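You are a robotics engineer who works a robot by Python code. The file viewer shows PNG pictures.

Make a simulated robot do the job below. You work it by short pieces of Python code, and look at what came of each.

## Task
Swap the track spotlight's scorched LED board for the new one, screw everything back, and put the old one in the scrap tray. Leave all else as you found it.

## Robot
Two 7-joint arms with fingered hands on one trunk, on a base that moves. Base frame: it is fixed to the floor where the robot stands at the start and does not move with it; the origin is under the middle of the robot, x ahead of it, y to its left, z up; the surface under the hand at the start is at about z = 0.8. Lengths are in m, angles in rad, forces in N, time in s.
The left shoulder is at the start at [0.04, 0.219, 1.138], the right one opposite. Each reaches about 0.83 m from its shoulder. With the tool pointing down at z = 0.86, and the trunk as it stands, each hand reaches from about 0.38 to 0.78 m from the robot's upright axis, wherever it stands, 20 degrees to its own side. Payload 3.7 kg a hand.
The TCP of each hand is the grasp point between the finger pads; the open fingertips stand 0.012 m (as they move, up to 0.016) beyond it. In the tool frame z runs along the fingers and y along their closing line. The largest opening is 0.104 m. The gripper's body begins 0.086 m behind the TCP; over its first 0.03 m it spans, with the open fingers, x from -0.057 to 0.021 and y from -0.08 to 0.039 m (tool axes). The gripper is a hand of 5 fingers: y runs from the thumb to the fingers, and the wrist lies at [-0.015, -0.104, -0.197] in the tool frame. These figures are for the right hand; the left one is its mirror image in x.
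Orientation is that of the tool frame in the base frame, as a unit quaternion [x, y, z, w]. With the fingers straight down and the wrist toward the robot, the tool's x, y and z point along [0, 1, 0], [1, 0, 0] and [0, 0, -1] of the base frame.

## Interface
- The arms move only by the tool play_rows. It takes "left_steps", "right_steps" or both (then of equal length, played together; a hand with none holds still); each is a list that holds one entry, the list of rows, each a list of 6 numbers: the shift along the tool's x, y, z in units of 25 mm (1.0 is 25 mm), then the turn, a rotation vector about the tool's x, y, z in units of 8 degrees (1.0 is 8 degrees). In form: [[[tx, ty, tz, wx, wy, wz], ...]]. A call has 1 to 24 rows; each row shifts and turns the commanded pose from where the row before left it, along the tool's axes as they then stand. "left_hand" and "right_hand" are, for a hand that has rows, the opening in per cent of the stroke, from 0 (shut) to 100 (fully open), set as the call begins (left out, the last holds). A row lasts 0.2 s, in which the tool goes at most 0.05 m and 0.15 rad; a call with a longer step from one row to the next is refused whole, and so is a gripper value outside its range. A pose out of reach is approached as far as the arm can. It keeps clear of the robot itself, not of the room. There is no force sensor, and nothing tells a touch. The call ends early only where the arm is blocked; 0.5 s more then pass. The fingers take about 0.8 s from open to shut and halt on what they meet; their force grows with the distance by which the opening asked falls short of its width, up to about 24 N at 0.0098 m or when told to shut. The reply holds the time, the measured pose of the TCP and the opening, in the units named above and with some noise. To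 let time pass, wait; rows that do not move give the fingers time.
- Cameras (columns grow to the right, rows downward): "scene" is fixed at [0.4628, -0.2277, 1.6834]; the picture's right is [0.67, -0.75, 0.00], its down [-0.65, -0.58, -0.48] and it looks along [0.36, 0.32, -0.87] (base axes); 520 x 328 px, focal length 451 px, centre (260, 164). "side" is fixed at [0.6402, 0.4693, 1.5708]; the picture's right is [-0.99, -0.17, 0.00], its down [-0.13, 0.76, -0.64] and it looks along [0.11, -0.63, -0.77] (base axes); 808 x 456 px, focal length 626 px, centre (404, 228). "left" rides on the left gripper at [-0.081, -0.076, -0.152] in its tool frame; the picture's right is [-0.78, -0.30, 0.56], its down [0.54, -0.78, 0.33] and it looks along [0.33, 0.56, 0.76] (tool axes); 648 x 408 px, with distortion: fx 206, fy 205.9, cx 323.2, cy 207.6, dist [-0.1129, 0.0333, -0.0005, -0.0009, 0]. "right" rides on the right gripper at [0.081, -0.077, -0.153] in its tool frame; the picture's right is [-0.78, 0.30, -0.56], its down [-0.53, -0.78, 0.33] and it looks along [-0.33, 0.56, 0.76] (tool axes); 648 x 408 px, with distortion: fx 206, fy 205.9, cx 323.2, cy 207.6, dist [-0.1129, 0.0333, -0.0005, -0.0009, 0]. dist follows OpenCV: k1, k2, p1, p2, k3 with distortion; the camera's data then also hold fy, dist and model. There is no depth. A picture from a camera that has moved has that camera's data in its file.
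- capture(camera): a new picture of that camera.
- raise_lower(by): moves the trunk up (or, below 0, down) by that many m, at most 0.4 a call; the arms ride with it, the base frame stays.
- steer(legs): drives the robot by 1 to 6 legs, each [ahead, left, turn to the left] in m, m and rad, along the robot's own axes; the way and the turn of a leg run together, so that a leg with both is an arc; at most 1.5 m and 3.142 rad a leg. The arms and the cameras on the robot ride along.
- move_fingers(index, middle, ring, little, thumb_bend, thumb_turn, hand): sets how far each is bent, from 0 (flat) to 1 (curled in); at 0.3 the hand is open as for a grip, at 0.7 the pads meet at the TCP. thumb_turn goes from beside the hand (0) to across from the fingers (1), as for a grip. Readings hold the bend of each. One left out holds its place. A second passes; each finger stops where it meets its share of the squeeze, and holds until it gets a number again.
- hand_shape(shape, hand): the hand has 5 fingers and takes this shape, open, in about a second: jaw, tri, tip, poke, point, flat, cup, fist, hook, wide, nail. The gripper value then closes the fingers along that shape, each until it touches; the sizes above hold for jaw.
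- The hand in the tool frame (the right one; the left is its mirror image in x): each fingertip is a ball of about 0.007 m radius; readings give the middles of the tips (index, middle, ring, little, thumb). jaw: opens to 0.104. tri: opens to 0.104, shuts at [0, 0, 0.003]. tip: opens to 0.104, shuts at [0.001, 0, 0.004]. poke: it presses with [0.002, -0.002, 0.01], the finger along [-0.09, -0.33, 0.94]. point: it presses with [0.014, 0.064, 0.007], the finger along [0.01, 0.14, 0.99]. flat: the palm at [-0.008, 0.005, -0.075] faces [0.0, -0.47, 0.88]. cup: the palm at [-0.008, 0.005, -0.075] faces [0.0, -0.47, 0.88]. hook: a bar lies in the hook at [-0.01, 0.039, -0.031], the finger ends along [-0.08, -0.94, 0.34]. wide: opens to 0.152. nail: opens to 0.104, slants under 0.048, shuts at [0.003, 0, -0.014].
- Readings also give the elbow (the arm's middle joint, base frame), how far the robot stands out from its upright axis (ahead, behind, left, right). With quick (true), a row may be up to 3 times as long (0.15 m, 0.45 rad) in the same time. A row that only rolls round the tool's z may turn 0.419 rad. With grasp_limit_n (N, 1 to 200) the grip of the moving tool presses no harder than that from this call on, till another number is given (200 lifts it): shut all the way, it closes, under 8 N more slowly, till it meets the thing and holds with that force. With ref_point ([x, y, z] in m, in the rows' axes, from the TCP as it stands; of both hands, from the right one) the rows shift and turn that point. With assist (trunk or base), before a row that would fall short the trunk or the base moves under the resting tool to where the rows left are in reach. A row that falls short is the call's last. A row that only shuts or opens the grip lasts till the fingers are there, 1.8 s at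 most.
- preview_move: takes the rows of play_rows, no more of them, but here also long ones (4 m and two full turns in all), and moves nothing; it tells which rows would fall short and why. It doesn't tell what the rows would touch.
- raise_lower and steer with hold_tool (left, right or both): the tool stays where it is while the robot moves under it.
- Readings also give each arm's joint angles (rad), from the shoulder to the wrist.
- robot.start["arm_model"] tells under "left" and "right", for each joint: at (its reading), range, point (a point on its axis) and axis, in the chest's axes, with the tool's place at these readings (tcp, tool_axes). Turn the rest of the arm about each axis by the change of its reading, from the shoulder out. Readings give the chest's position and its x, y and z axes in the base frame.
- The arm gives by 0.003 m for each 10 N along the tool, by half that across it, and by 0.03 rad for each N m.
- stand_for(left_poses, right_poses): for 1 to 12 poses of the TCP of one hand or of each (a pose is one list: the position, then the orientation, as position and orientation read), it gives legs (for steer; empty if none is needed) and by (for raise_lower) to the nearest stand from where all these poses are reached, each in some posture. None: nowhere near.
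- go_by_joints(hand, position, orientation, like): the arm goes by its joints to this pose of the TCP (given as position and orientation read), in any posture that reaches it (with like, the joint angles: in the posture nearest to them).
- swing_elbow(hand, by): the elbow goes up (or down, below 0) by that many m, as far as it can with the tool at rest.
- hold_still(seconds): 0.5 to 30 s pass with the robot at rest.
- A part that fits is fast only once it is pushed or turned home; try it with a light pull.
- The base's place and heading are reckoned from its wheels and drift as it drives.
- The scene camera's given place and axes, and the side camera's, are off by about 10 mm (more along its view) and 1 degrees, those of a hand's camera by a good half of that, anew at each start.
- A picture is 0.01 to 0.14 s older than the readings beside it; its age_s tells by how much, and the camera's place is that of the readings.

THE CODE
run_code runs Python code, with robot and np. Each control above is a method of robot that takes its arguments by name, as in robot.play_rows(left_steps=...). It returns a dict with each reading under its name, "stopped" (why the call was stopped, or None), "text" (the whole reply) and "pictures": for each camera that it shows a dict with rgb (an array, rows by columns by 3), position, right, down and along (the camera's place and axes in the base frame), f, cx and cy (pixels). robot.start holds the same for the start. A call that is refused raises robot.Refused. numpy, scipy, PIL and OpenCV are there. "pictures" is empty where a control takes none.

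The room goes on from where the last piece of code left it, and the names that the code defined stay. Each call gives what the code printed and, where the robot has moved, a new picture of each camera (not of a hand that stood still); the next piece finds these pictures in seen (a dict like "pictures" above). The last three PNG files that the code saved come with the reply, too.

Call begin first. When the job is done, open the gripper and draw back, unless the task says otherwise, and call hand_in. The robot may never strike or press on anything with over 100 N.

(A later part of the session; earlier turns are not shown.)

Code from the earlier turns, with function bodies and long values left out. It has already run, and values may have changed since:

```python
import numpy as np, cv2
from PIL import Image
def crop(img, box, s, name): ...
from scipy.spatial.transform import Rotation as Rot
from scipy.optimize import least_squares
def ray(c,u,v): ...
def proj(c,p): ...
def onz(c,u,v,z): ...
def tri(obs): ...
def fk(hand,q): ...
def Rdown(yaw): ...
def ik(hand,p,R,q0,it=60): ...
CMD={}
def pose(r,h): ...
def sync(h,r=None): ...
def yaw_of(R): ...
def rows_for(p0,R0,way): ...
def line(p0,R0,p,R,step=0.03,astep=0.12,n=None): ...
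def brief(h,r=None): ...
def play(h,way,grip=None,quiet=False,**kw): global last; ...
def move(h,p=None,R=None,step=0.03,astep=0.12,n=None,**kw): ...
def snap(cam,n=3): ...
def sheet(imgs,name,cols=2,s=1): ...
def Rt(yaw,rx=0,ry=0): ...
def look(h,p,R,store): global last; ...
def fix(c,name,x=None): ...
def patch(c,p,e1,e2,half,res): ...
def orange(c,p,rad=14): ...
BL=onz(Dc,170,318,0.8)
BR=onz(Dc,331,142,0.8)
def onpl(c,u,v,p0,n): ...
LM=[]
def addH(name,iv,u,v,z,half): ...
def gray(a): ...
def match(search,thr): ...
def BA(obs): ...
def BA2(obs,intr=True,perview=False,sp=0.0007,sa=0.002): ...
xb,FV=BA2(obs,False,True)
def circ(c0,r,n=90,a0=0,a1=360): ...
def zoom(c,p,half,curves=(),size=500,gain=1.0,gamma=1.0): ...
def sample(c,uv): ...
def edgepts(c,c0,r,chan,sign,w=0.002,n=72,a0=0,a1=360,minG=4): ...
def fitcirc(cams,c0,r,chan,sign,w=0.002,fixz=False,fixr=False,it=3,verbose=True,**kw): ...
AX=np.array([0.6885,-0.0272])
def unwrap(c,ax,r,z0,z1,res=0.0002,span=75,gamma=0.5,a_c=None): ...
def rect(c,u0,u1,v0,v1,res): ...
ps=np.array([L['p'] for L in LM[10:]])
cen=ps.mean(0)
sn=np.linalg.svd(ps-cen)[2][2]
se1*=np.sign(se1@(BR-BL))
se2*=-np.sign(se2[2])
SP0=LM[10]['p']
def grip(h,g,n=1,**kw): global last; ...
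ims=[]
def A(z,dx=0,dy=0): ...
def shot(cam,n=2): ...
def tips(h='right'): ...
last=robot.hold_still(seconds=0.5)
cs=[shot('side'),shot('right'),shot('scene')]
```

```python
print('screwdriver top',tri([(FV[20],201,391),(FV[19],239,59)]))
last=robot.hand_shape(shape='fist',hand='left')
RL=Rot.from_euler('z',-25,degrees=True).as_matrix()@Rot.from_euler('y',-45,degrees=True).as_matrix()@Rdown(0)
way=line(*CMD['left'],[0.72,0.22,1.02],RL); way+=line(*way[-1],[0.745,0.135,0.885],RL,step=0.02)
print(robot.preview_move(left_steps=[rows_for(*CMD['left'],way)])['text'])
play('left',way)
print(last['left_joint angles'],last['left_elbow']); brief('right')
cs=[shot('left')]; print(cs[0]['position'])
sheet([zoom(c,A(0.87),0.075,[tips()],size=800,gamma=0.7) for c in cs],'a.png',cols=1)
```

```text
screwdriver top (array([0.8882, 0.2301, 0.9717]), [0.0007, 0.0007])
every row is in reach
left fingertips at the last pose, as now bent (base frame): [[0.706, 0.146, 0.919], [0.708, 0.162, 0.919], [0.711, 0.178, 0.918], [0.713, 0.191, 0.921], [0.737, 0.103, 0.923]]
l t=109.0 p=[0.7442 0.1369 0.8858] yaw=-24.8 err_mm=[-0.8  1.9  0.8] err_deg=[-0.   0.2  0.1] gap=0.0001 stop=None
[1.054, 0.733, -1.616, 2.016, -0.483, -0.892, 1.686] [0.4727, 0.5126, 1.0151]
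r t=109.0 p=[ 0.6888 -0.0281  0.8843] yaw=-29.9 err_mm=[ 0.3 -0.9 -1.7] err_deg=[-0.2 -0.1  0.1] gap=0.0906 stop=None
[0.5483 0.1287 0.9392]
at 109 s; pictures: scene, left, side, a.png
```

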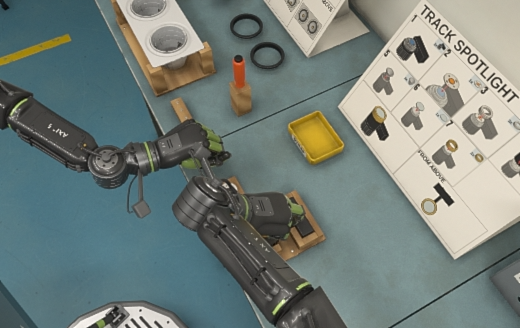

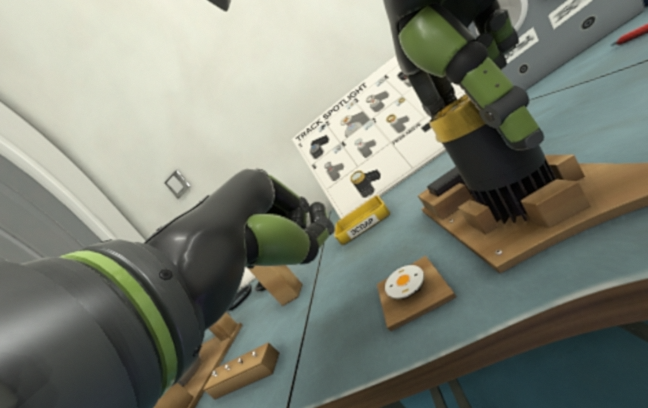

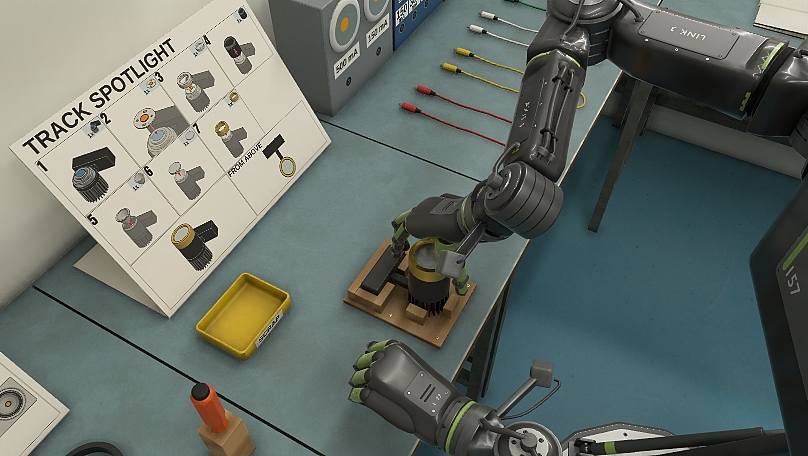

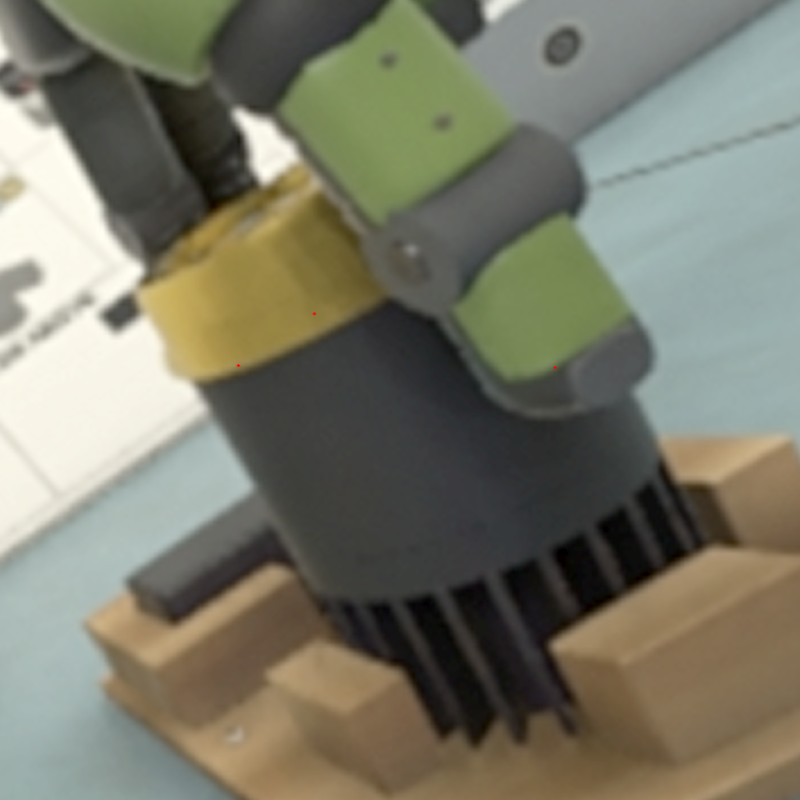

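```python
def upright(c,p,half,curves=(),size=600,gamma=0.7,gain=1.0):
    p=np.array(p,float); d=p-c['position']; dist=np.linalg.norm(d); al=d/dist
    rt=np.cross(al,[0,0,1]); rt/=np.linalg.norm(rt); dn=np.cross(al,rt)
    g=(np.arange(size)-size/2+0.5)*2*half/size; A_,B_=np.meshgrid(g,g)
    pts=p+A_[...,None]*rt+B_[...,None]*dn
    im=np.clip(sample(c,proj(c,pts.reshape(-1,3)).reshape(size,size,2)),0,255)
    im=np.clip(255*(im/255)**gamma*gain,0,255).astype(np.uint8).copy()
    v=dict(position=c['position'],right=rt,down=dn,along=al,f=dist*size/(2*half),cx=size/2-0.5,cy=size/2-0.5)
    cols=[(255,0,0),(0,255,0),(0,200,255),(255,0,255),(255,255,0),(255,255,255)]
    for k,cv in enumerate(curves):
        for q in proj(v,cv): cv2.circle(im,(int(q[0]*16),int(q[1]*16)),16,cols[k%6],-1,cv2.LINE_AA,4)
    return im
def st(h='right'):
    brief(h); print('   tips',last[h+'_fingertips'][:2],last[h+'_fingertips'][4])
L0=shot('left',4); D0=shot('side',4)
grip('right',0); st()
L1=shot('left',4)
move('right',None,15,astep=0.08); st()
L2=shot('left',4); D2=shot('side',4)
sheet([upright(c,A(0.87),0.06) for c in [L0,L1,L2,D0,D2]],'a.png',cols=3)
```

```text
r t=111.3 p=[ 0.6889 -0.0283  0.8845] yaw=-29.9 err_mm=[ 0.4 -1.1 -1.5] err_deg=[-0.2 -0.1  0.1] gap=0.055 stop=None
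   tips [[0.0078, 0.0329, 0.0036], [-0.0082, 0.0328, 0.004]] [0.0004, -0.037, 0.0025]
r t=113.8 p=[ 0.6903 -0.0279  0.885 ] yaw=14.8 err_mm=[ 1.8 -0.7 -1. ] err_deg=[ 0.1 -0.2 -0.2] gap=0.0438 stop=None
r t=113.8 p=[ 0.6903 -0.0279  0.885 ] yaw=14.8 err_mm=[ 1.8 -0.7 -1. ] err_deg=[ 0.1 -0.2 -0.2] gap=0.0438 stop=None
   tips [[0.0104, 0.0305, 0.0038], [-0.0075, 0.0315, 0.0043]] [-0.0034, -0.0344, 0.0028]
at 114 s; pictures: scene, right, side, a.png
```

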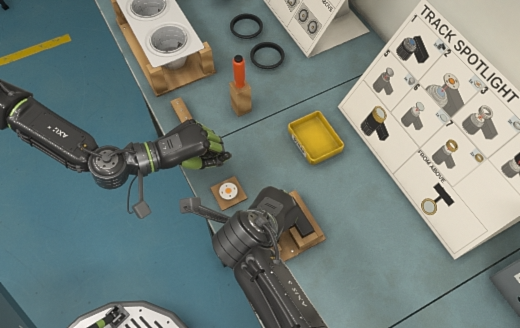

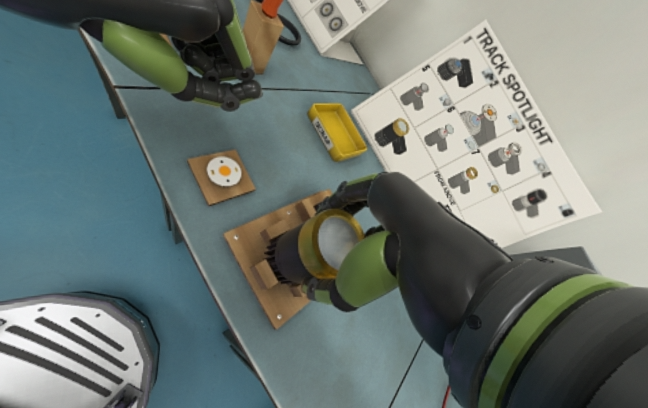

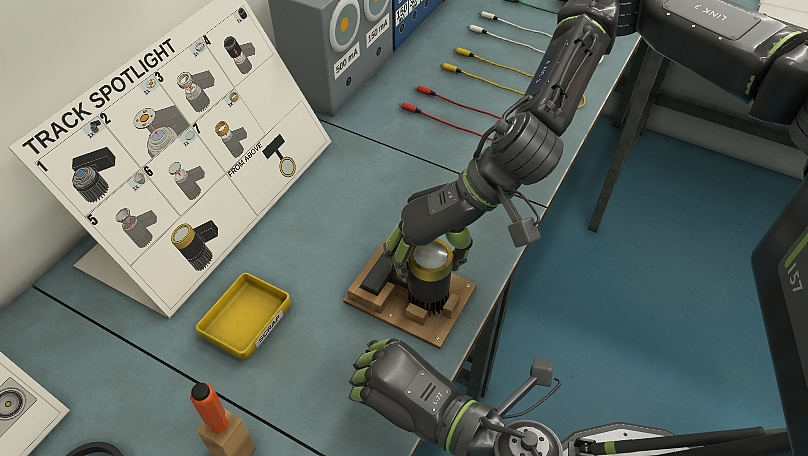

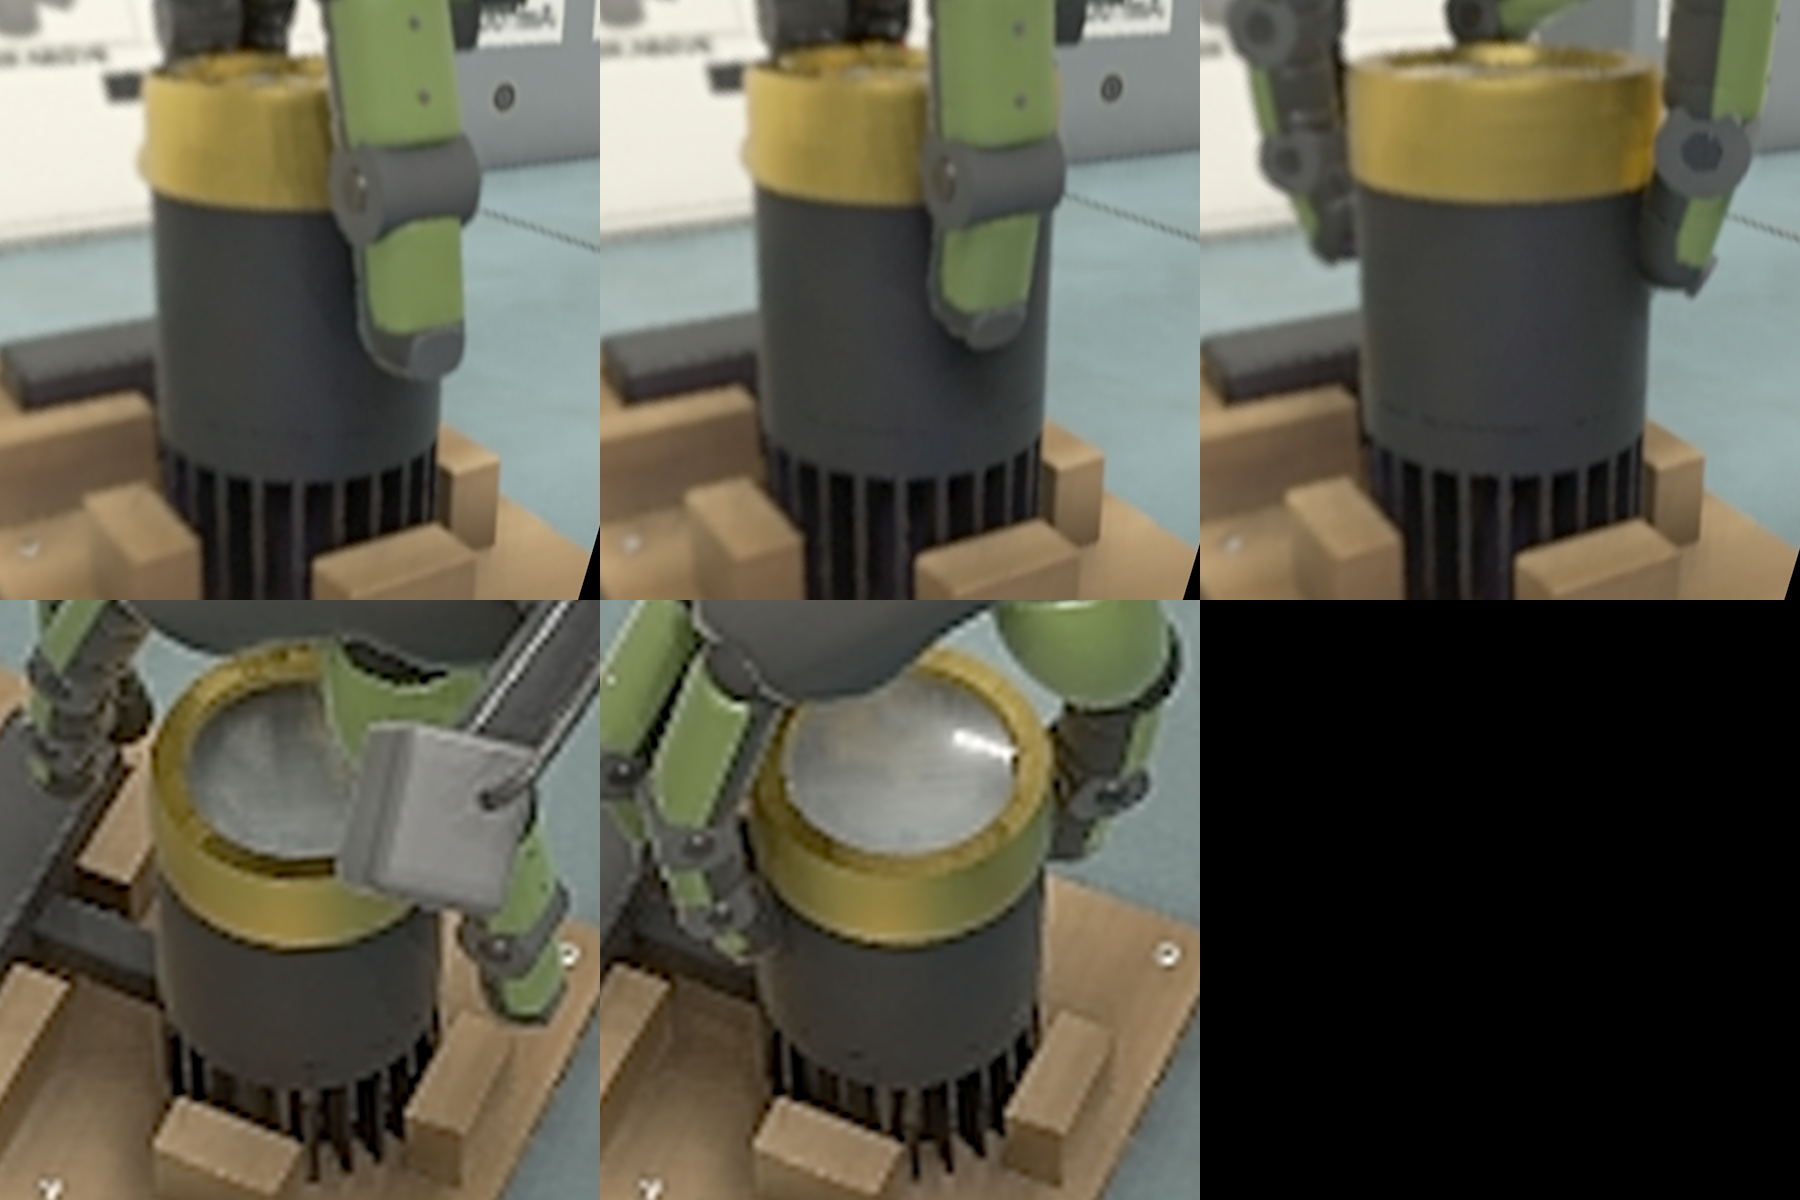

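```python
move('right',A(0.8865),80,astep=0.1); st()
L3=shot('left',4)
move('right',A(0.887),150,astep=0.1); st()
L4=shot('left',4); D4=shot('side',4)
sheet([upright(c,A(0.87),0.06) for c in [L3,L4,D4]],'a.png',cols=3)
sheet([unwrap(c,AX,0.0285,0.83,0.925,res=0.00015,span=70) for c in [L1,L2,L3,L4]],'b.png',cols=4)
```

```text
r t=116.6 p=[ 0.6901 -0.0274  0.8853] yaw=80.0 err_mm=[ 1.6 -0.2 -1.2] err_deg=[0.4 0.3 0. ] gap=0.0439 stop=None
r t=116.6 p=[ 0.6901 -0.0274  0.8853] yaw=80.0 err_mm=[ 1.6 -0.2 -1.2] err_deg=[0.4 0.3 0. ] gap=0.0439 stop=None
   tips [[0.0088, 0.0318, 0.0038], [-0.0085, 0.0307, 0.0047]] [-0.0008, -0.0343, 0.0036]
r t=119.5 p=[ 0.6897 -0.0264  0.8853] yaw=149.7 err_mm=[ 1.2  0.8 -1.7] err_deg=[ 0.2  0.1 -0.3] gap=0.0437 stop=None
r t=119.5 p=[ 0.6897 -0.0264  0.8853] yaw=149.7 err_mm=[ 1.2  0.8 -1.7] err_deg=[ 0.2  0.1 -0.3] gap=0.0437 stop=None
   tips [[0.0088, 0.0318, 0.0038], [-0.0085, 0.0307, 0.0047]] [-0.0008, -0.0343, 0.0036]
at 119 s; pictures: scene, right, side, a.png, b.png
```

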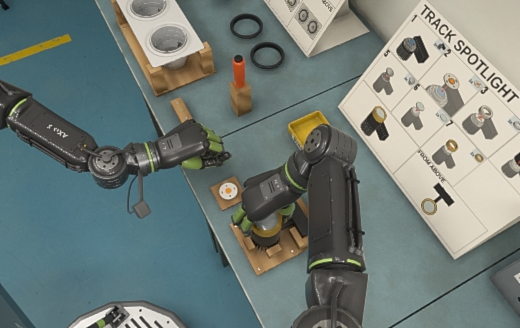

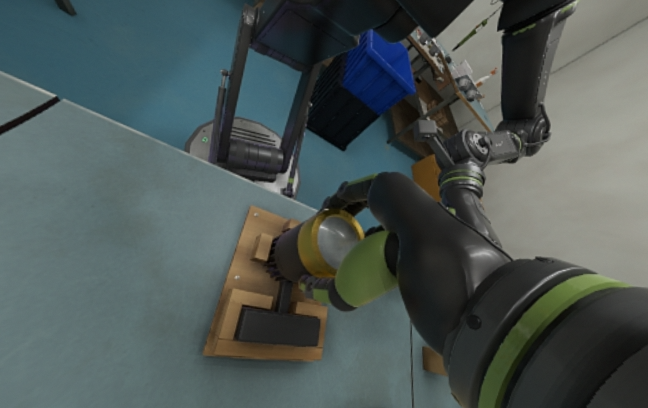

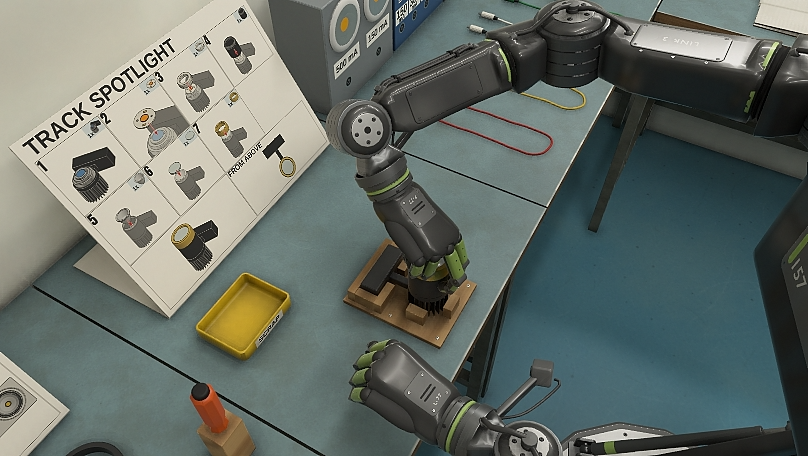

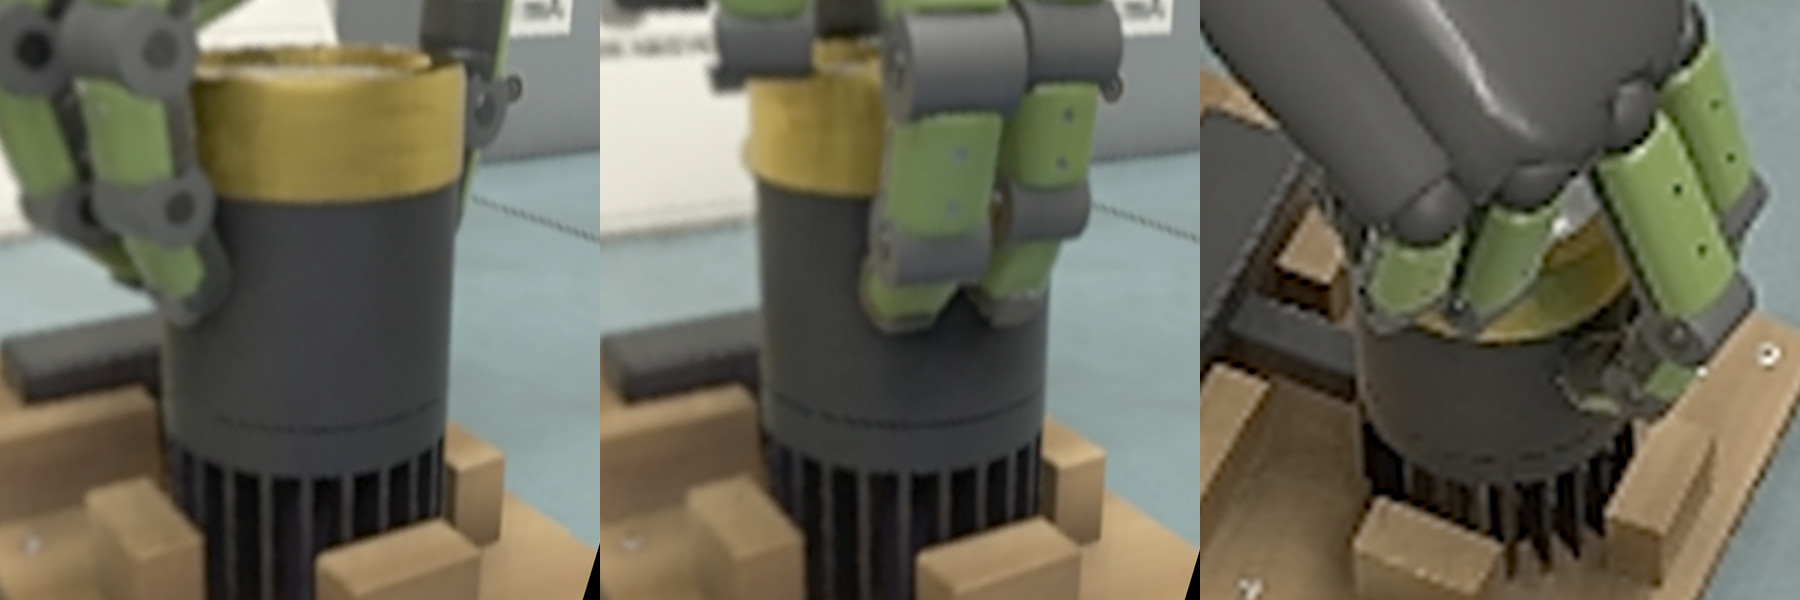

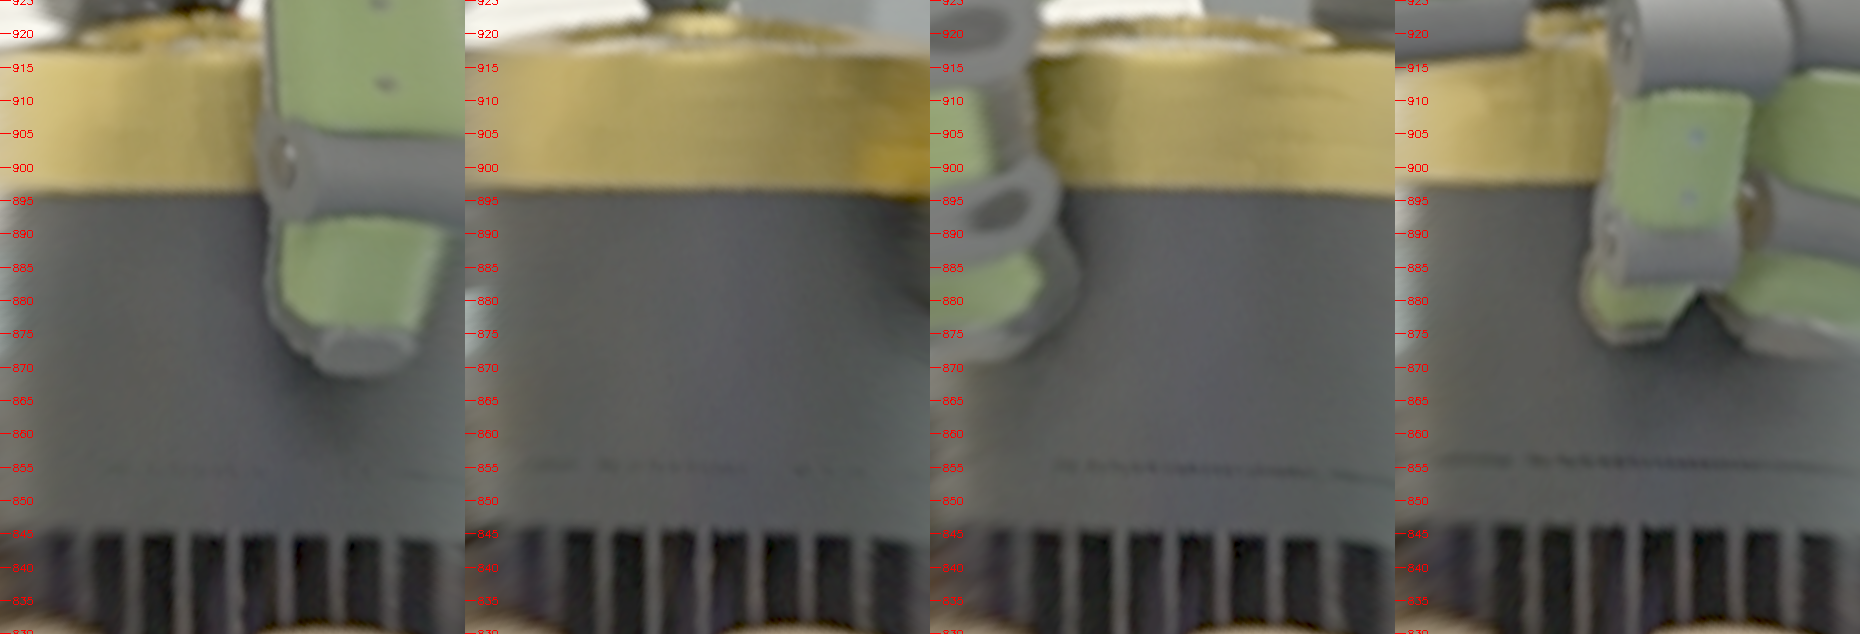

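```python
def prof(c,ax,r,z0,z1,a0,a1,res=0.00005):
    d=c['position'][:2]-ax; ac=np.arctan2(d[1],d[0])
    a=ac+np.radians(np.arange(a0,a1,0.5)); z=np.arange(z0,z1,res)
    A_,Z=np.meshgrid(a,z); pts=np.stack([ax[0]+r*np.cos(A_),ax[1]+r*np.sin(A_),Z],-1)
    return z,sample(c,proj(c,pts.reshape(-1,3)).reshape(*A_.shape,2)).mean(1)
from scipy.ndimage import gaussian_filter1d as gf
def edge_z(z,s,sign):
    g=gf(s,8,order=1)*sign; k=np.argmax(g[12:-12])+12; w=np.clip(g-0.5*g[k],0,None); w[np.abs(np.arange(len(z))-k)>40]=0
    return (w*z).sum()/w.sum()
def meas(c,a0=-40,a1=-5):
    z,s=prof(c,AX,0.029,0.890,0.912,a0,a1); zb=edge_z(z,s[:,0]-s[:,2],1)
    z,s=prof(c,AX,0.028,0.840,0.851,-40,20); zf=edge_z(z,s.mean(1),1)
    return np.round([zb*1000,zf*1000,(zb-zf)*1000],2)
for c in [L0,L1,L2,L4]: print(meas(c))
turned=180
def stroke(y0,y1,z0,z1,openg=72,closeg=0,astep=0.14,**kw):
    grip('right',openg)
    move('right',A(z0),None,quiet=True)
    # wind back through the middle of the range
    ys=yaw_of(CMD['right'][1]); n=int(np.ceil(abs(y0-ys)/8))
    if n: play('right',[(A(z0),Rdown(y)) for y in np.linspace(ys,y0,n+1)[1:]],quiet=True)
    grip('right',closeg,n=2,**kw)
    n=int(np.ceil(abs(np.radians(y1-y0))/astep))
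    ok=play('right',[(A(z),Rdown(y)) for y,z in zip(np.linspace(y0,y1,n+1)[1:],np.linspace(z0,z1,n+1)[1:])],quiet=True)
    st(); return ok
stroke(-30,150,0.886,0.8865); turned+=180
La=shot('left',4); print(meas(La))
move('right',A(0.8895),step=0.001); Lb=shot('left',4); print(meas(Lb))
move('right',A(0.8865),step=0.001)
sheet([upright(c,A(0.87),0.06) for c in [La,Lb]],'a.png',cols=2)
```

```text
[895.52 843.89  51.63]
[896.78 844.81  51.97]
[897.19 845.33  51.86]
[898.   845.94  52.06]
r t=133.2 p=[ 0.6885 -0.0279  0.8864] yaw=150.0 err_mm=[ 0.  -0.7 -0.1] err_deg=[0.1 0.1 0. ] gap=0.0455 stop=None
   tips [[0.0091, 0.0308, 0.0039], [-0.0088, 0.031, 0.0038]] [-0.0022, -0.0343, 0.0029]
[898.2  845.67  52.53]
r t=134.2 p=[ 0.6889 -0.0275  0.8867] yaw=150.0 err_mm=[ 0.4 -0.3 -2.8] err_deg=[-0.3  0.1  0. ] gap=0.0451 stop=None
[898.15 845.56  52.59]
r t=135.1 p=[ 0.6888 -0.0274  0.8862] yaw=150.0 err_mm=[ 0.3 -0.2 -0.3] err_deg=[-0.2  0.1  0. ] gap=0.0451 stop=None
at 135 s; pictures: scene, side, a.png
```

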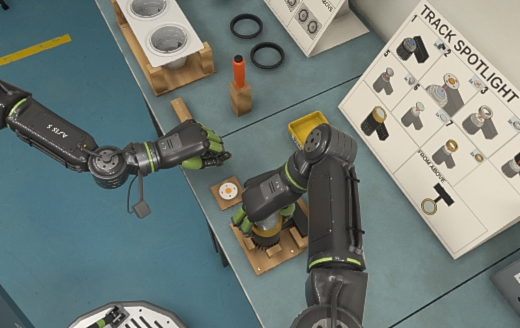

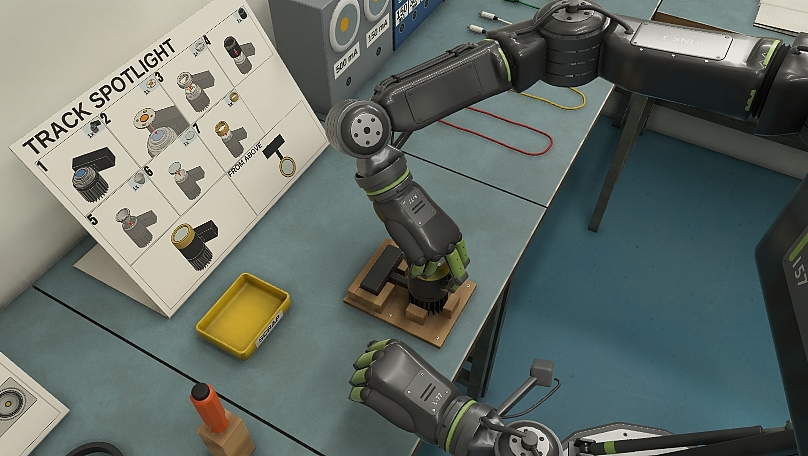

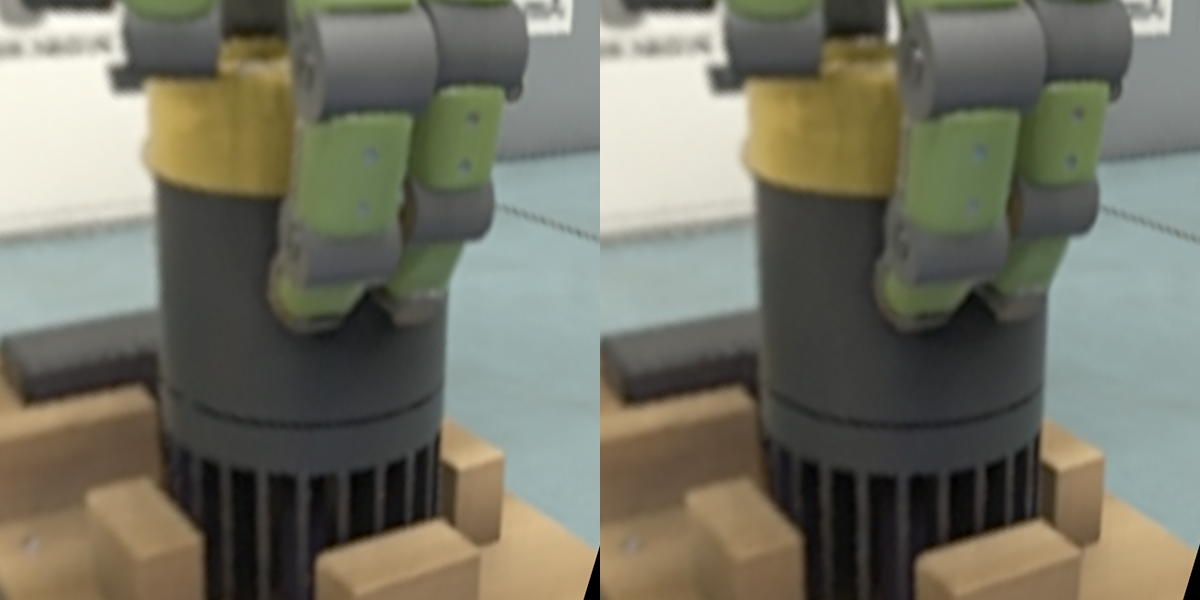

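```python
def unscrew_stroke(zg,pull=0.0025,y0=-30,y1=150,seg=30,openg=72,**kw):
    global turned
    grip('right',openg)
    ys=yaw_of(CMD['right'][1]); n=max(1,int(np.ceil(abs(y0-ys)/8)))
    play('right',[(A(zg),Rdown(y)) for y in np.linspace(ys,y0,n+1)[1:]],quiet=True)
    grip('right',0,n=3,**kw); z0=last['right_position'][2]; log=[]
    y=y0
    while y<y1:
        y+=seg; turned+=seg
        if not move('right',A(zg+pull),y,astep=0.14,quiet=True): return None
        log.append((turned,round((last['right_position'][2]-z0)*1000,1)))
    print(log); st()
for k in range(2):
    unscrew_stroke(0.886)
    La=shot('left',4); m=meas(La); print(m)
    if m[2]>54: break
sheet([upright(c,A(0.87),0.06) for c in [La]],'a.png',cols=1)
```

```text
[(390, 0.8), (420, 1.1), (450, 1.1), (480, 1.3), (510, 1.6), (540, 1.4)]
r t=150.5 p=[ 0.6882 -0.0264  0.8868] yaw=149.5 err_mm=[-0.3  0.8 -1.7] err_deg=[ 0.2 -0.  -0.5] gap=0.0441 stop=None
   tips [[0.009, 0.0306, 0.0045], [-0.0089, 0.0303, 0.0034]] [0.0004, -0.0336, 0.0025]
[895.24 842.44  52.8 ]
[(570, 1.1), (600, 1.3), (630, 1.3), (660, 1.6), (690, 0.7), (720, 0.6)]
r t=166.3 p=[ 0.6889 -0.0271  0.8857] yaw=149.6 err_mm=[ 0.4  0.1 -2.8] err_deg=[ 0.1 -0.1 -0.4] gap=0.045 stop=None
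   tips [[0.0082, 0.0321, 0.0038], [-0.0102, 0.0305, 0.0037]] [0.0011, -0.033, 0.003]
[894.23 841.21  53.03]
at 166 s; pictures: scene, side, a.png
```

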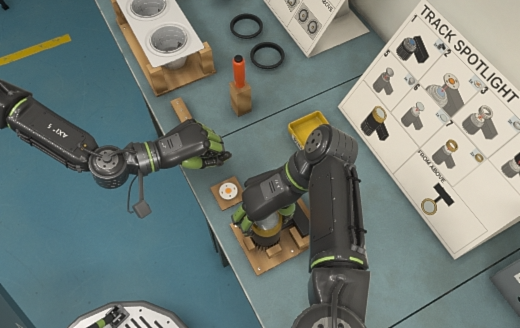

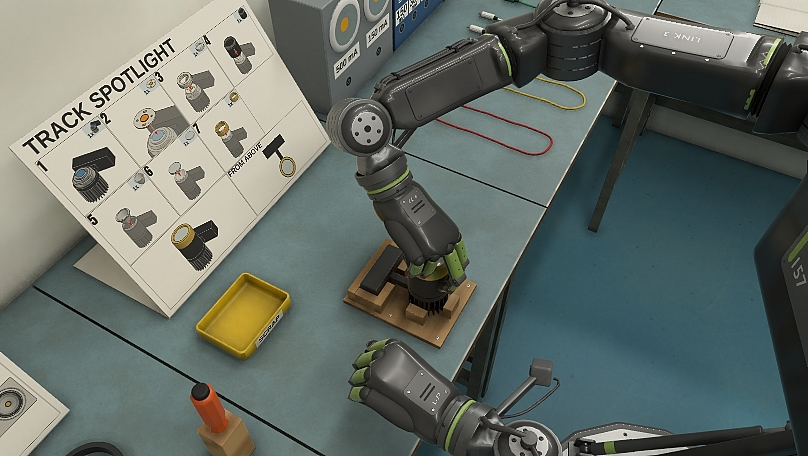

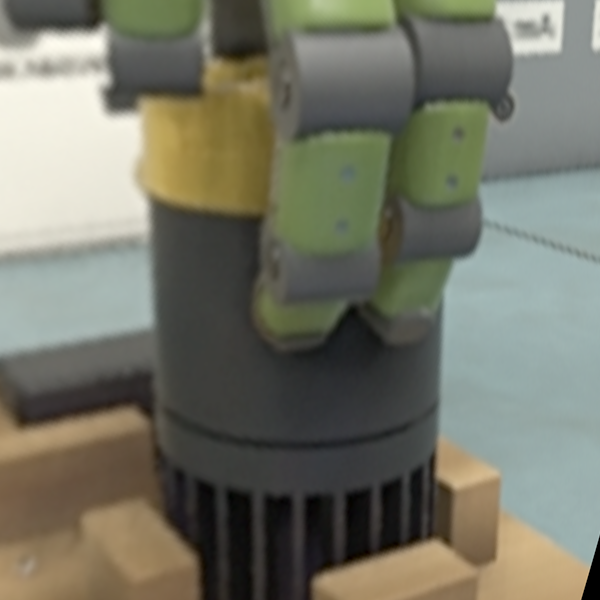

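```python
def localize(c,search=0.008,thr=0.8,ids=None,verbose=True,sp=0.002,sa=0.006):
    # refine a picture's pose on the fixed landmarks
    obs=[]
    for j,L in enumerate(LM):
        if L['name'] in('lens','new','ring1') or (ids and L['name'] not in ids): continue
        res=L['half']/20; ref=FV[L['iv']]; ns=int(round(search/res))
        d=L['p']-c['position']
        if d@c['along']<0.4*np.linalg.norm(d): continue
        u,v=proj(c,L['p'])[0]; H,W=c['rgb'].shape[:2]
        if not(15<u<W-15 and 15<v<H-15): continue
        T=gray(patch(ref,L['p'],L['e1'],L['e2'],L['half'],res)); I=gray(patch(c,L['p'],L['e1'],L['e2'],L['half']+ns*res,res))
        M=cv2.matchTemplate(I,T,cv2.TM_CCOEFF_NORMED); _,mx,_,(a,b)=cv2.minMaxLoc(M)
        if mx<thr or a in(0,M.shape[1]-1) or b in(0,M.shape[0]-1): continue
        da=0.5*(M[b,a-1]-M[b,a+1])/(M[b,a-1]-2*M[b,a]+M[b,a+1]); db=0.5*(M[b-1,a]-M[b+1,a])/(M[b-1,a]-2*M[b,a]+M[b+1,a])
        obs.append((L['name'],L['p'],proj(c,L['p']+(a+da-ns)*res*L['e1']+(b+db-ns)*res*L['e2'])[0]))
    if not obs: print('no landmarks'); return c
    Pp=np.array([o[1] for o in obs]); U=np.array([o[2] for o in obs])
    f=lambda x: np.r_[(proj(fix(c,None,x),Pp)-U).ravel(),x[:3]/sp*0.15,x[3:]/sa*0.15]
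    s=least_squares(f,np.zeros(6),loss='soft_l1',f_scale=0.3,x_scale=0.001); d=fix(c,None,s.x)
    if verbose: print([o[0] for o in obs],'shift mm',np.round((d['position']-c['position'])*1000,1),'rot',np.degrees(s.x[3:]).round(2),'res',np.abs(s.fun[:-6]).mean().round(2))
    return d
def imshift(a,b,box):
    x0,y0,x1,y1=box; g=lambda c: cv2.cvtColor(c['rgb'],cv2.COLOR_RGB2GRAY).astype(np.float32)[y0:y1,x0:x1]
    return np.round(cv2.phaseCorrelate(g(a),g(b),cv2.createHanningWindow((x1-x0,y1-y0),cv2.CV_32F))[0],2)
for c in [L0,L1,L2,L3,L4,Lb,La]:
    print(c['position'],c['along'],imshift(L0,c,(360,240,470,340)),imshift(L0,c,(290,100,400,210)))
brief('left'); print(last['chest position'],last['chest axes'],last['left_joint angles'])
for c in [L0,L4,La]: d=localize(c); print(meas(d))
```

```text
[0.5483 0.1287 0.9392] [ 0.9839 -0.0897 -0.1548] [0. 0.] [0. 0.]
[0.5472 0.1286 0.9412] [ 0.9838 -0.0915 -0.1543] [-0.3   1.02] [-0.22  0.54]
[0.547  0.1284 0.9411] [ 0.9838 -0.0916 -0.154 ] [-0.7   0.84] [-0.42  0.61]
[0.5474 0.1283 0.9408] [ 0.9838 -0.0913 -0.1544] [-0.59  0.88] [-0.43  0.33]
[0.5469 0.1288 0.9407] [ 0.9838 -0.0915 -0.1543] [-0.77  0.09] [-0.36 -0.04]
[0.5473 0.1284 0.9408] [ 0.9838 -0.0913 -0.1543] [-0.59  0.96] [-0.44  0.34]
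[0.5478 0.1299 0.9378] [ 0.9837 -0.0897 -0.156 ] [0.4  1.61] [0.21 0.54]
l t=166.3 p=[0.7437 0.1348 0.8853] yaw=-24.8 err_mm=[-1.3 -0.2  0.3] err_deg=[-0.1  0.1 -0. ] gap=0.0001 stop=None
[0.2184, 0.098, 1.1506] [[1.0, 0.0008, -0.0029], [-0.0008, 1.0, -0.0005], [0.0029, 0.0005, 1.0]] [1.025, 0.723, -1.62, 1.988, -0.529, -0.885, 1.71]
['s1', 'sh0', 'sh1', 'sh2', 'sh3', 'sh4', 'sh5', 'sh6', 'sh8'] shift mm [0.4 1.1 1.5] rot [-0.04  0.22  0.01] res 0.04
[896.42 844.59  51.83]
['s1', 'sh0', 'sh1', 'sh3', 'sh4', 'sh6', 'sh8'] shift mm [1.8 0.5 0. ] rot [-0.18  0.21 -0.02] res 0.04
[897.45 845.56  51.89]
['s1', 'sh0', 'sh1', 'sh3', 'sh4', 'sh6', 'sh8'] shift mm [ 1.9 -1.2  2.6] rot [0.09 0.05 0.01] res 0.04
[897.46 845.05  52.41]
at 166 s; pictures: none, as the robot has not moved
```

```python
def seam(c,a0=-25,a1=10):
    z,s=prof(c,AX,0.028,0.849,0.864,a0,a1); s=s.mean(1); n=len(z)
    base=np.interp(z,[z[20],z[-20]],[s[:40].mean(),s[-40:].mean()])
    d=1-s/base; return round(d.sum()*0.05,2), round(z[np.argmax(d)]*1000,1)
LL=[localize(c,verbose=False) for c in [L0,L2,L3,L4,Lb,La]]
for c in LL: print(seam(c),meas(c),meas(c,-35,-15))
sheet([unwrap(c,AX,0.028,0.835,0.905,res=0.0001,span=40) for c in [LL[0],LL[3],LL[4],LL[5]]],'b.png',cols=4)
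```

```text
(np.float64(0.03), np.float64(853.9)) [896.42 844.59  51.83] [896.42 844.59  51.83]
(np.float64(0.14), np.float64(854.4)) [896.81 844.98  51.83] [896.8  844.98  51.82]
(np.float64(0.32), np.float64(854.3)) [896.93 844.81  52.12] [896.98 844.81  52.17]
(np.float64(0.25), np.float64(855.1)) [897.45 845.56  51.89] [897.44 845.56  51.88]
(np.float64(0.57), np.float64(855.5)) [897.99 845.68  52.31] [897.99 845.68  52.3 ]
(np.float64(0.74), np.float64(855.0)) [897.46 845.05  52.41] [897.47 845.05  52.42]
at 166 s; pictures: b.png
```

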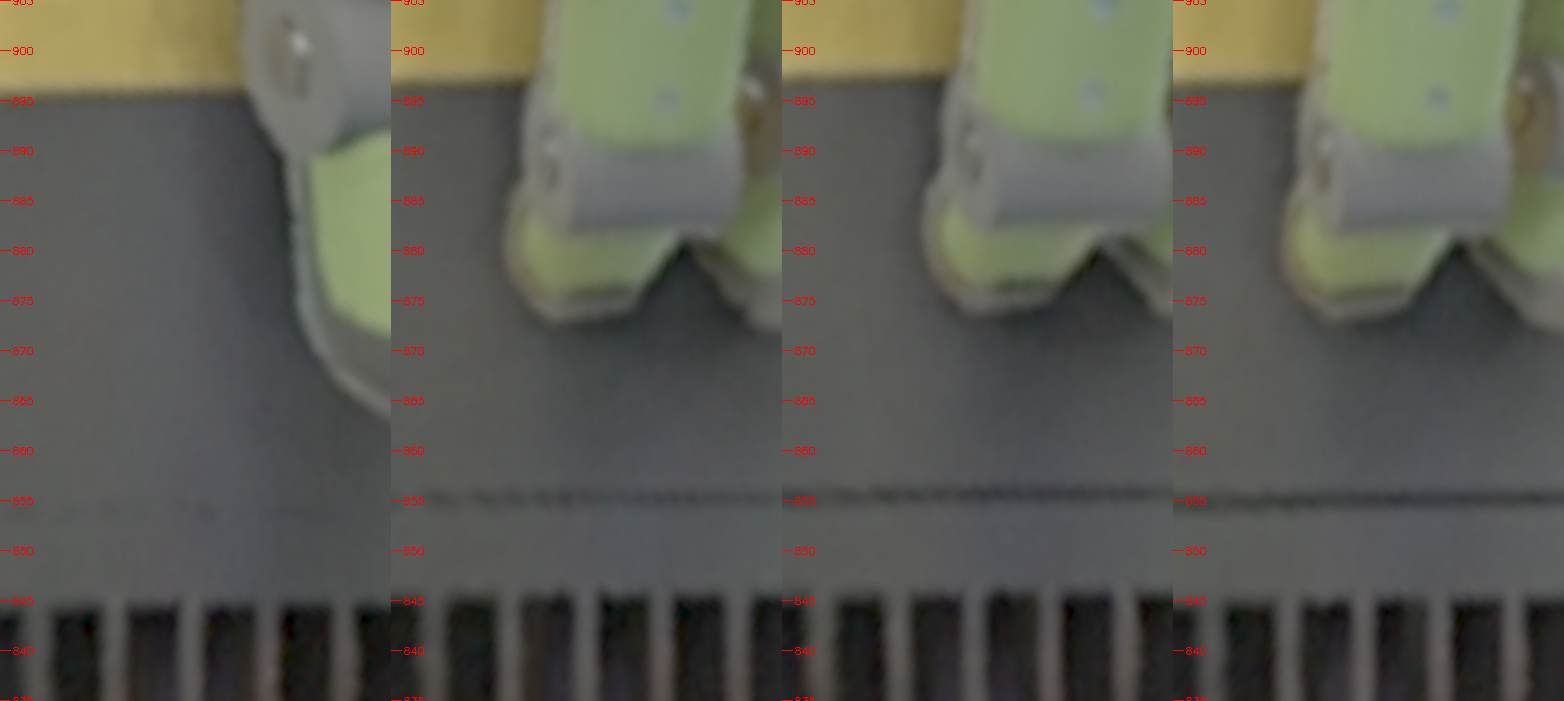

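```python
def lshot(n=4): return localize(shot('left',n),verbose=False)
move('right',A(0.891),step=0.001); st()
Lb=lshot(); print(seam(Lb),meas(Lb))
sheet([upright(c,A(0.87),0.06) for c in [LL[5],Lb]],'a.png',cols=2)
```

```text
r t=167.0 p=[ 0.6888 -0.0273  0.886 ] yaw=149.6 err_mm=[ 0.3 -0.1 -5. ] err_deg=[ 0.   0.  -0.4] gap=0.045 stop=None
r t=167.0 p=[ 0.6888 -0.0273  0.886 ] yaw=149.6 err_mm=[ 0.3 -0.1 -5. ] err_deg=[ 0.   0.  -0.4] gap=0.045 stop=None
   tips [[0.0082, 0.0321, 0.0038], [-0.0102, 0.0305, 0.0037]] [0.0011, -0.033, 0.003]
(np.float64(0.83), np.float64(855.5)) [898.12 845.54  52.58]
at 167 s; pictures: scene, side, a.png
```

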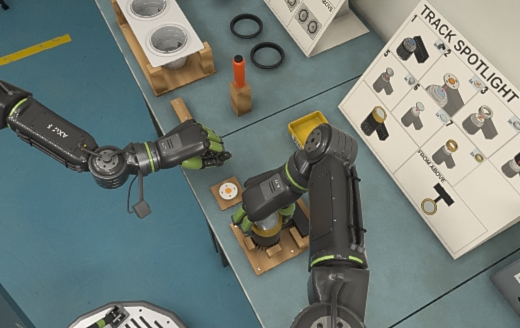

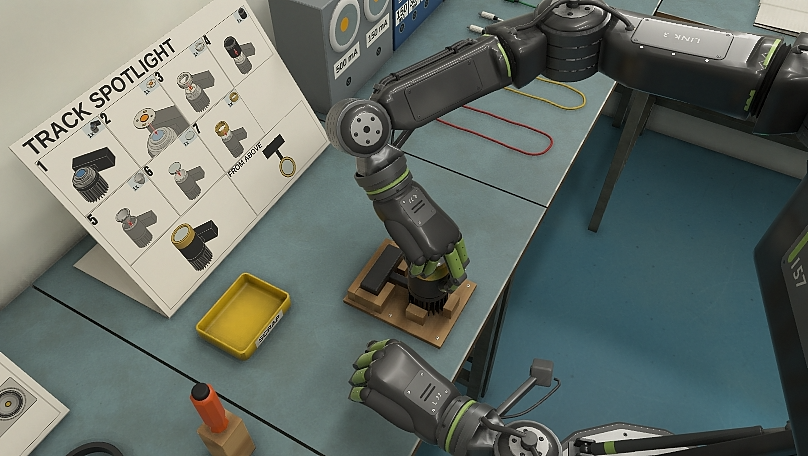

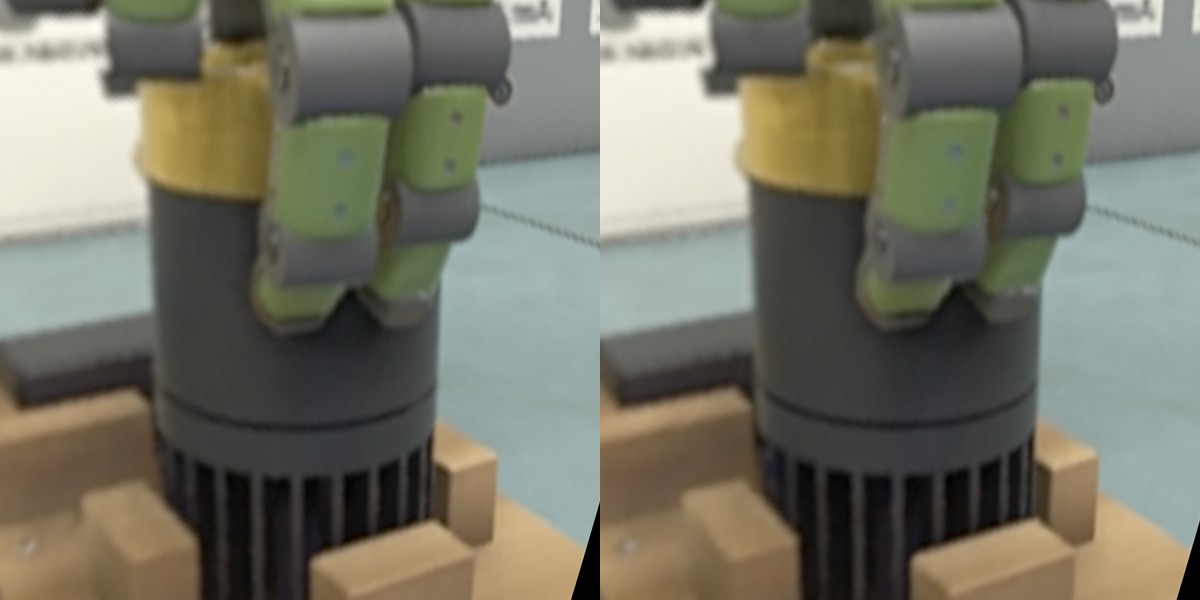

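```python
move('right',A(0.8865),step=0.002)
for k in range(2):
    unscrew_stroke(0.886,pull=0.003,seg=45)
    La=lshot(); m=meas(La); print(turned,m,seam(La))
    if m[2]>54.3: break
sheet([upright(c,A(0.87),0.06) for c in [La]],'a.png',cols=1)
```

```text
r t=167.7 p=[ 0.6888 -0.0272  0.8853] yaw=149.5 err_mm=[ 0.3  0.  -1.2] err_deg=[ 0.2 -0.  -0.5] gap=0.0449 stop=None
[(765, 0.1), (810, 1.4), (855, 1.2), (900, 1.0)]
r t=183.2 p=[ 0.6896 -0.0269  0.8863] yaw=149.8 err_mm=[ 1.1  0.3 -2.7] err_deg=[ 0.1 -0.1 -0.2] gap=0.044 stop=None
   tips [[0.0091, 0.0297, 0.0042], [-0.0108, 0.0299, 0.0043]] [-0.0005, -0.0347, 0.003]
900 [898.18 845.57  52.6 ] (np.float64(0.83), np.float64(855.6))
[(945, 0.5), (990, -0.5), (1035, 0.3), (1080, -0.9)]
r t=197.8 p=[ 0.6889 -0.0273  0.8853] yaw=149.4 err_mm=[ 0.4 -0.1 -3.7] err_deg=[ 0.   0.  -0.6] gap=0.0446 stop=None
   tips [[0.0085, 0.0301, 0.0034], [-0.0093, 0.0309, 0.0036]] [0.001, -0.0342, 0.0028]
1080 [898.14 845.4   52.74] (np.float64(0.97), np.float64(855.4))
at 198 s; pictures: scene, side, a.png
```

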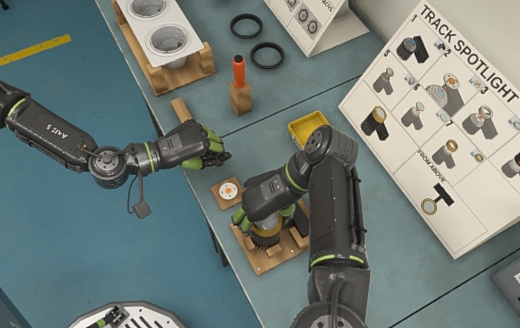

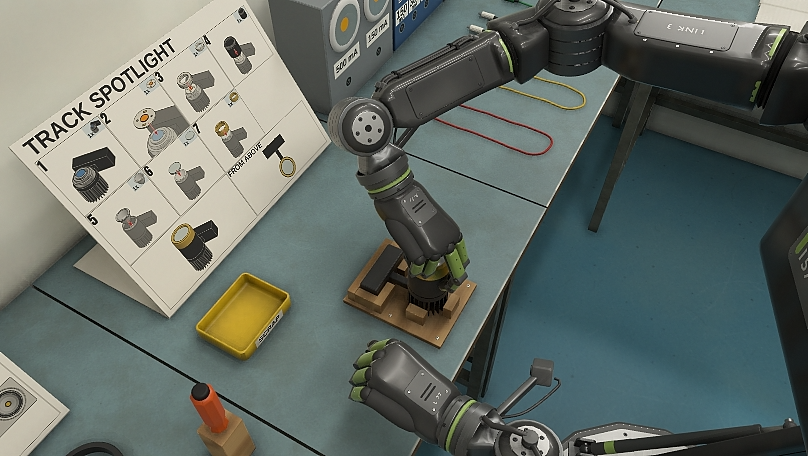

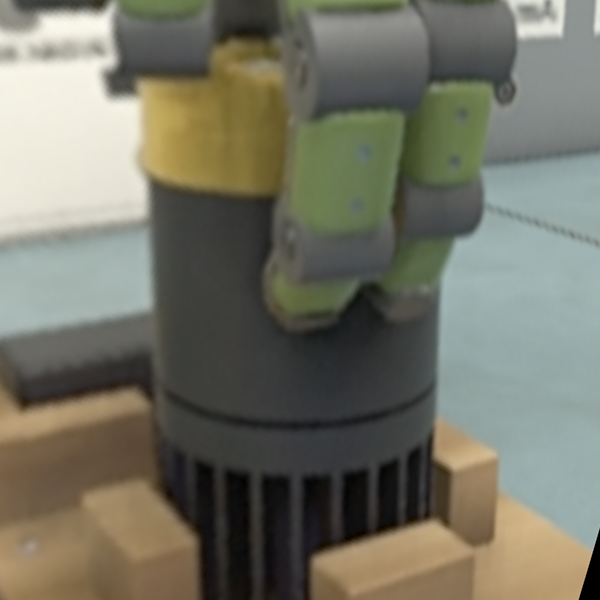

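```python
def dshot(n=4): 
    c=snap('side',n); d=dict(FV[20]); d['rgb']=c['rgb']; return d
Da=dshot(); st()
grip('right',72,n=3); st()
Db=dshot(); Lb=lshot(); print(meas(Lb),seam(Lb))
print('hand shift px (side)',imshift(Da,Db,(385,185,450,245)), 'px per mm of z', (proj(Da,A(0.961))-proj(Da,A(0.96)))[0])
move('right',None,60)
Lc2=lshot(); print(meas(Lc2),seam(Lc2)); Rr=shot('right',4)
sheet([upright(c,A(0.87),0.06) for c in [La,Lb,Lc2,Rr]],'a.png',cols=2)
```

```text
r t=197.8 p=[ 0.6889 -0.0273  0.8853] yaw=149.4 err_mm=[ 0.4 -0.1 -3.7] err_deg=[ 0.   0.  -0.6] gap=0.0446 stop=None
   tips [[0.0085, 0.0301, 0.0034], [-0.0093, 0.0309, 0.0036]] [0.001, -0.0342, 0.0028]
r t=199.5 p=[ 0.6894 -0.0276  0.8857] yaw=149.3 err_mm=[ 0.9 -0.4 -3.3] err_deg=[-0.2 -0.1 -0.7] gap=0.0759 stop=None
   tips [[0.0084, 0.0449, 0.0042], [-0.0089, 0.0455, 0.0043]] [0.0004, -0.0454, 0.0037]
[898.08 845.46  52.62] (np.float64(1.02), np.float64(855.4))
hand shift px (side) [-0.23  0.37] px per mm of z [ 0.0304 -0.5045]
r t=202.7 p=[ 0.6893 -0.0259  0.8862] yaw=59.4 err_mm=[ 0.8  1.3 -2.8] err_deg=[ 0.3  0.1 -0.6] gap=0.0759 stop=None
[897.93 845.13  52.8 ] (np.float64(1.05), np.float64(855.2))
at 203 s; pictures: scene, right, side, a.png
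```

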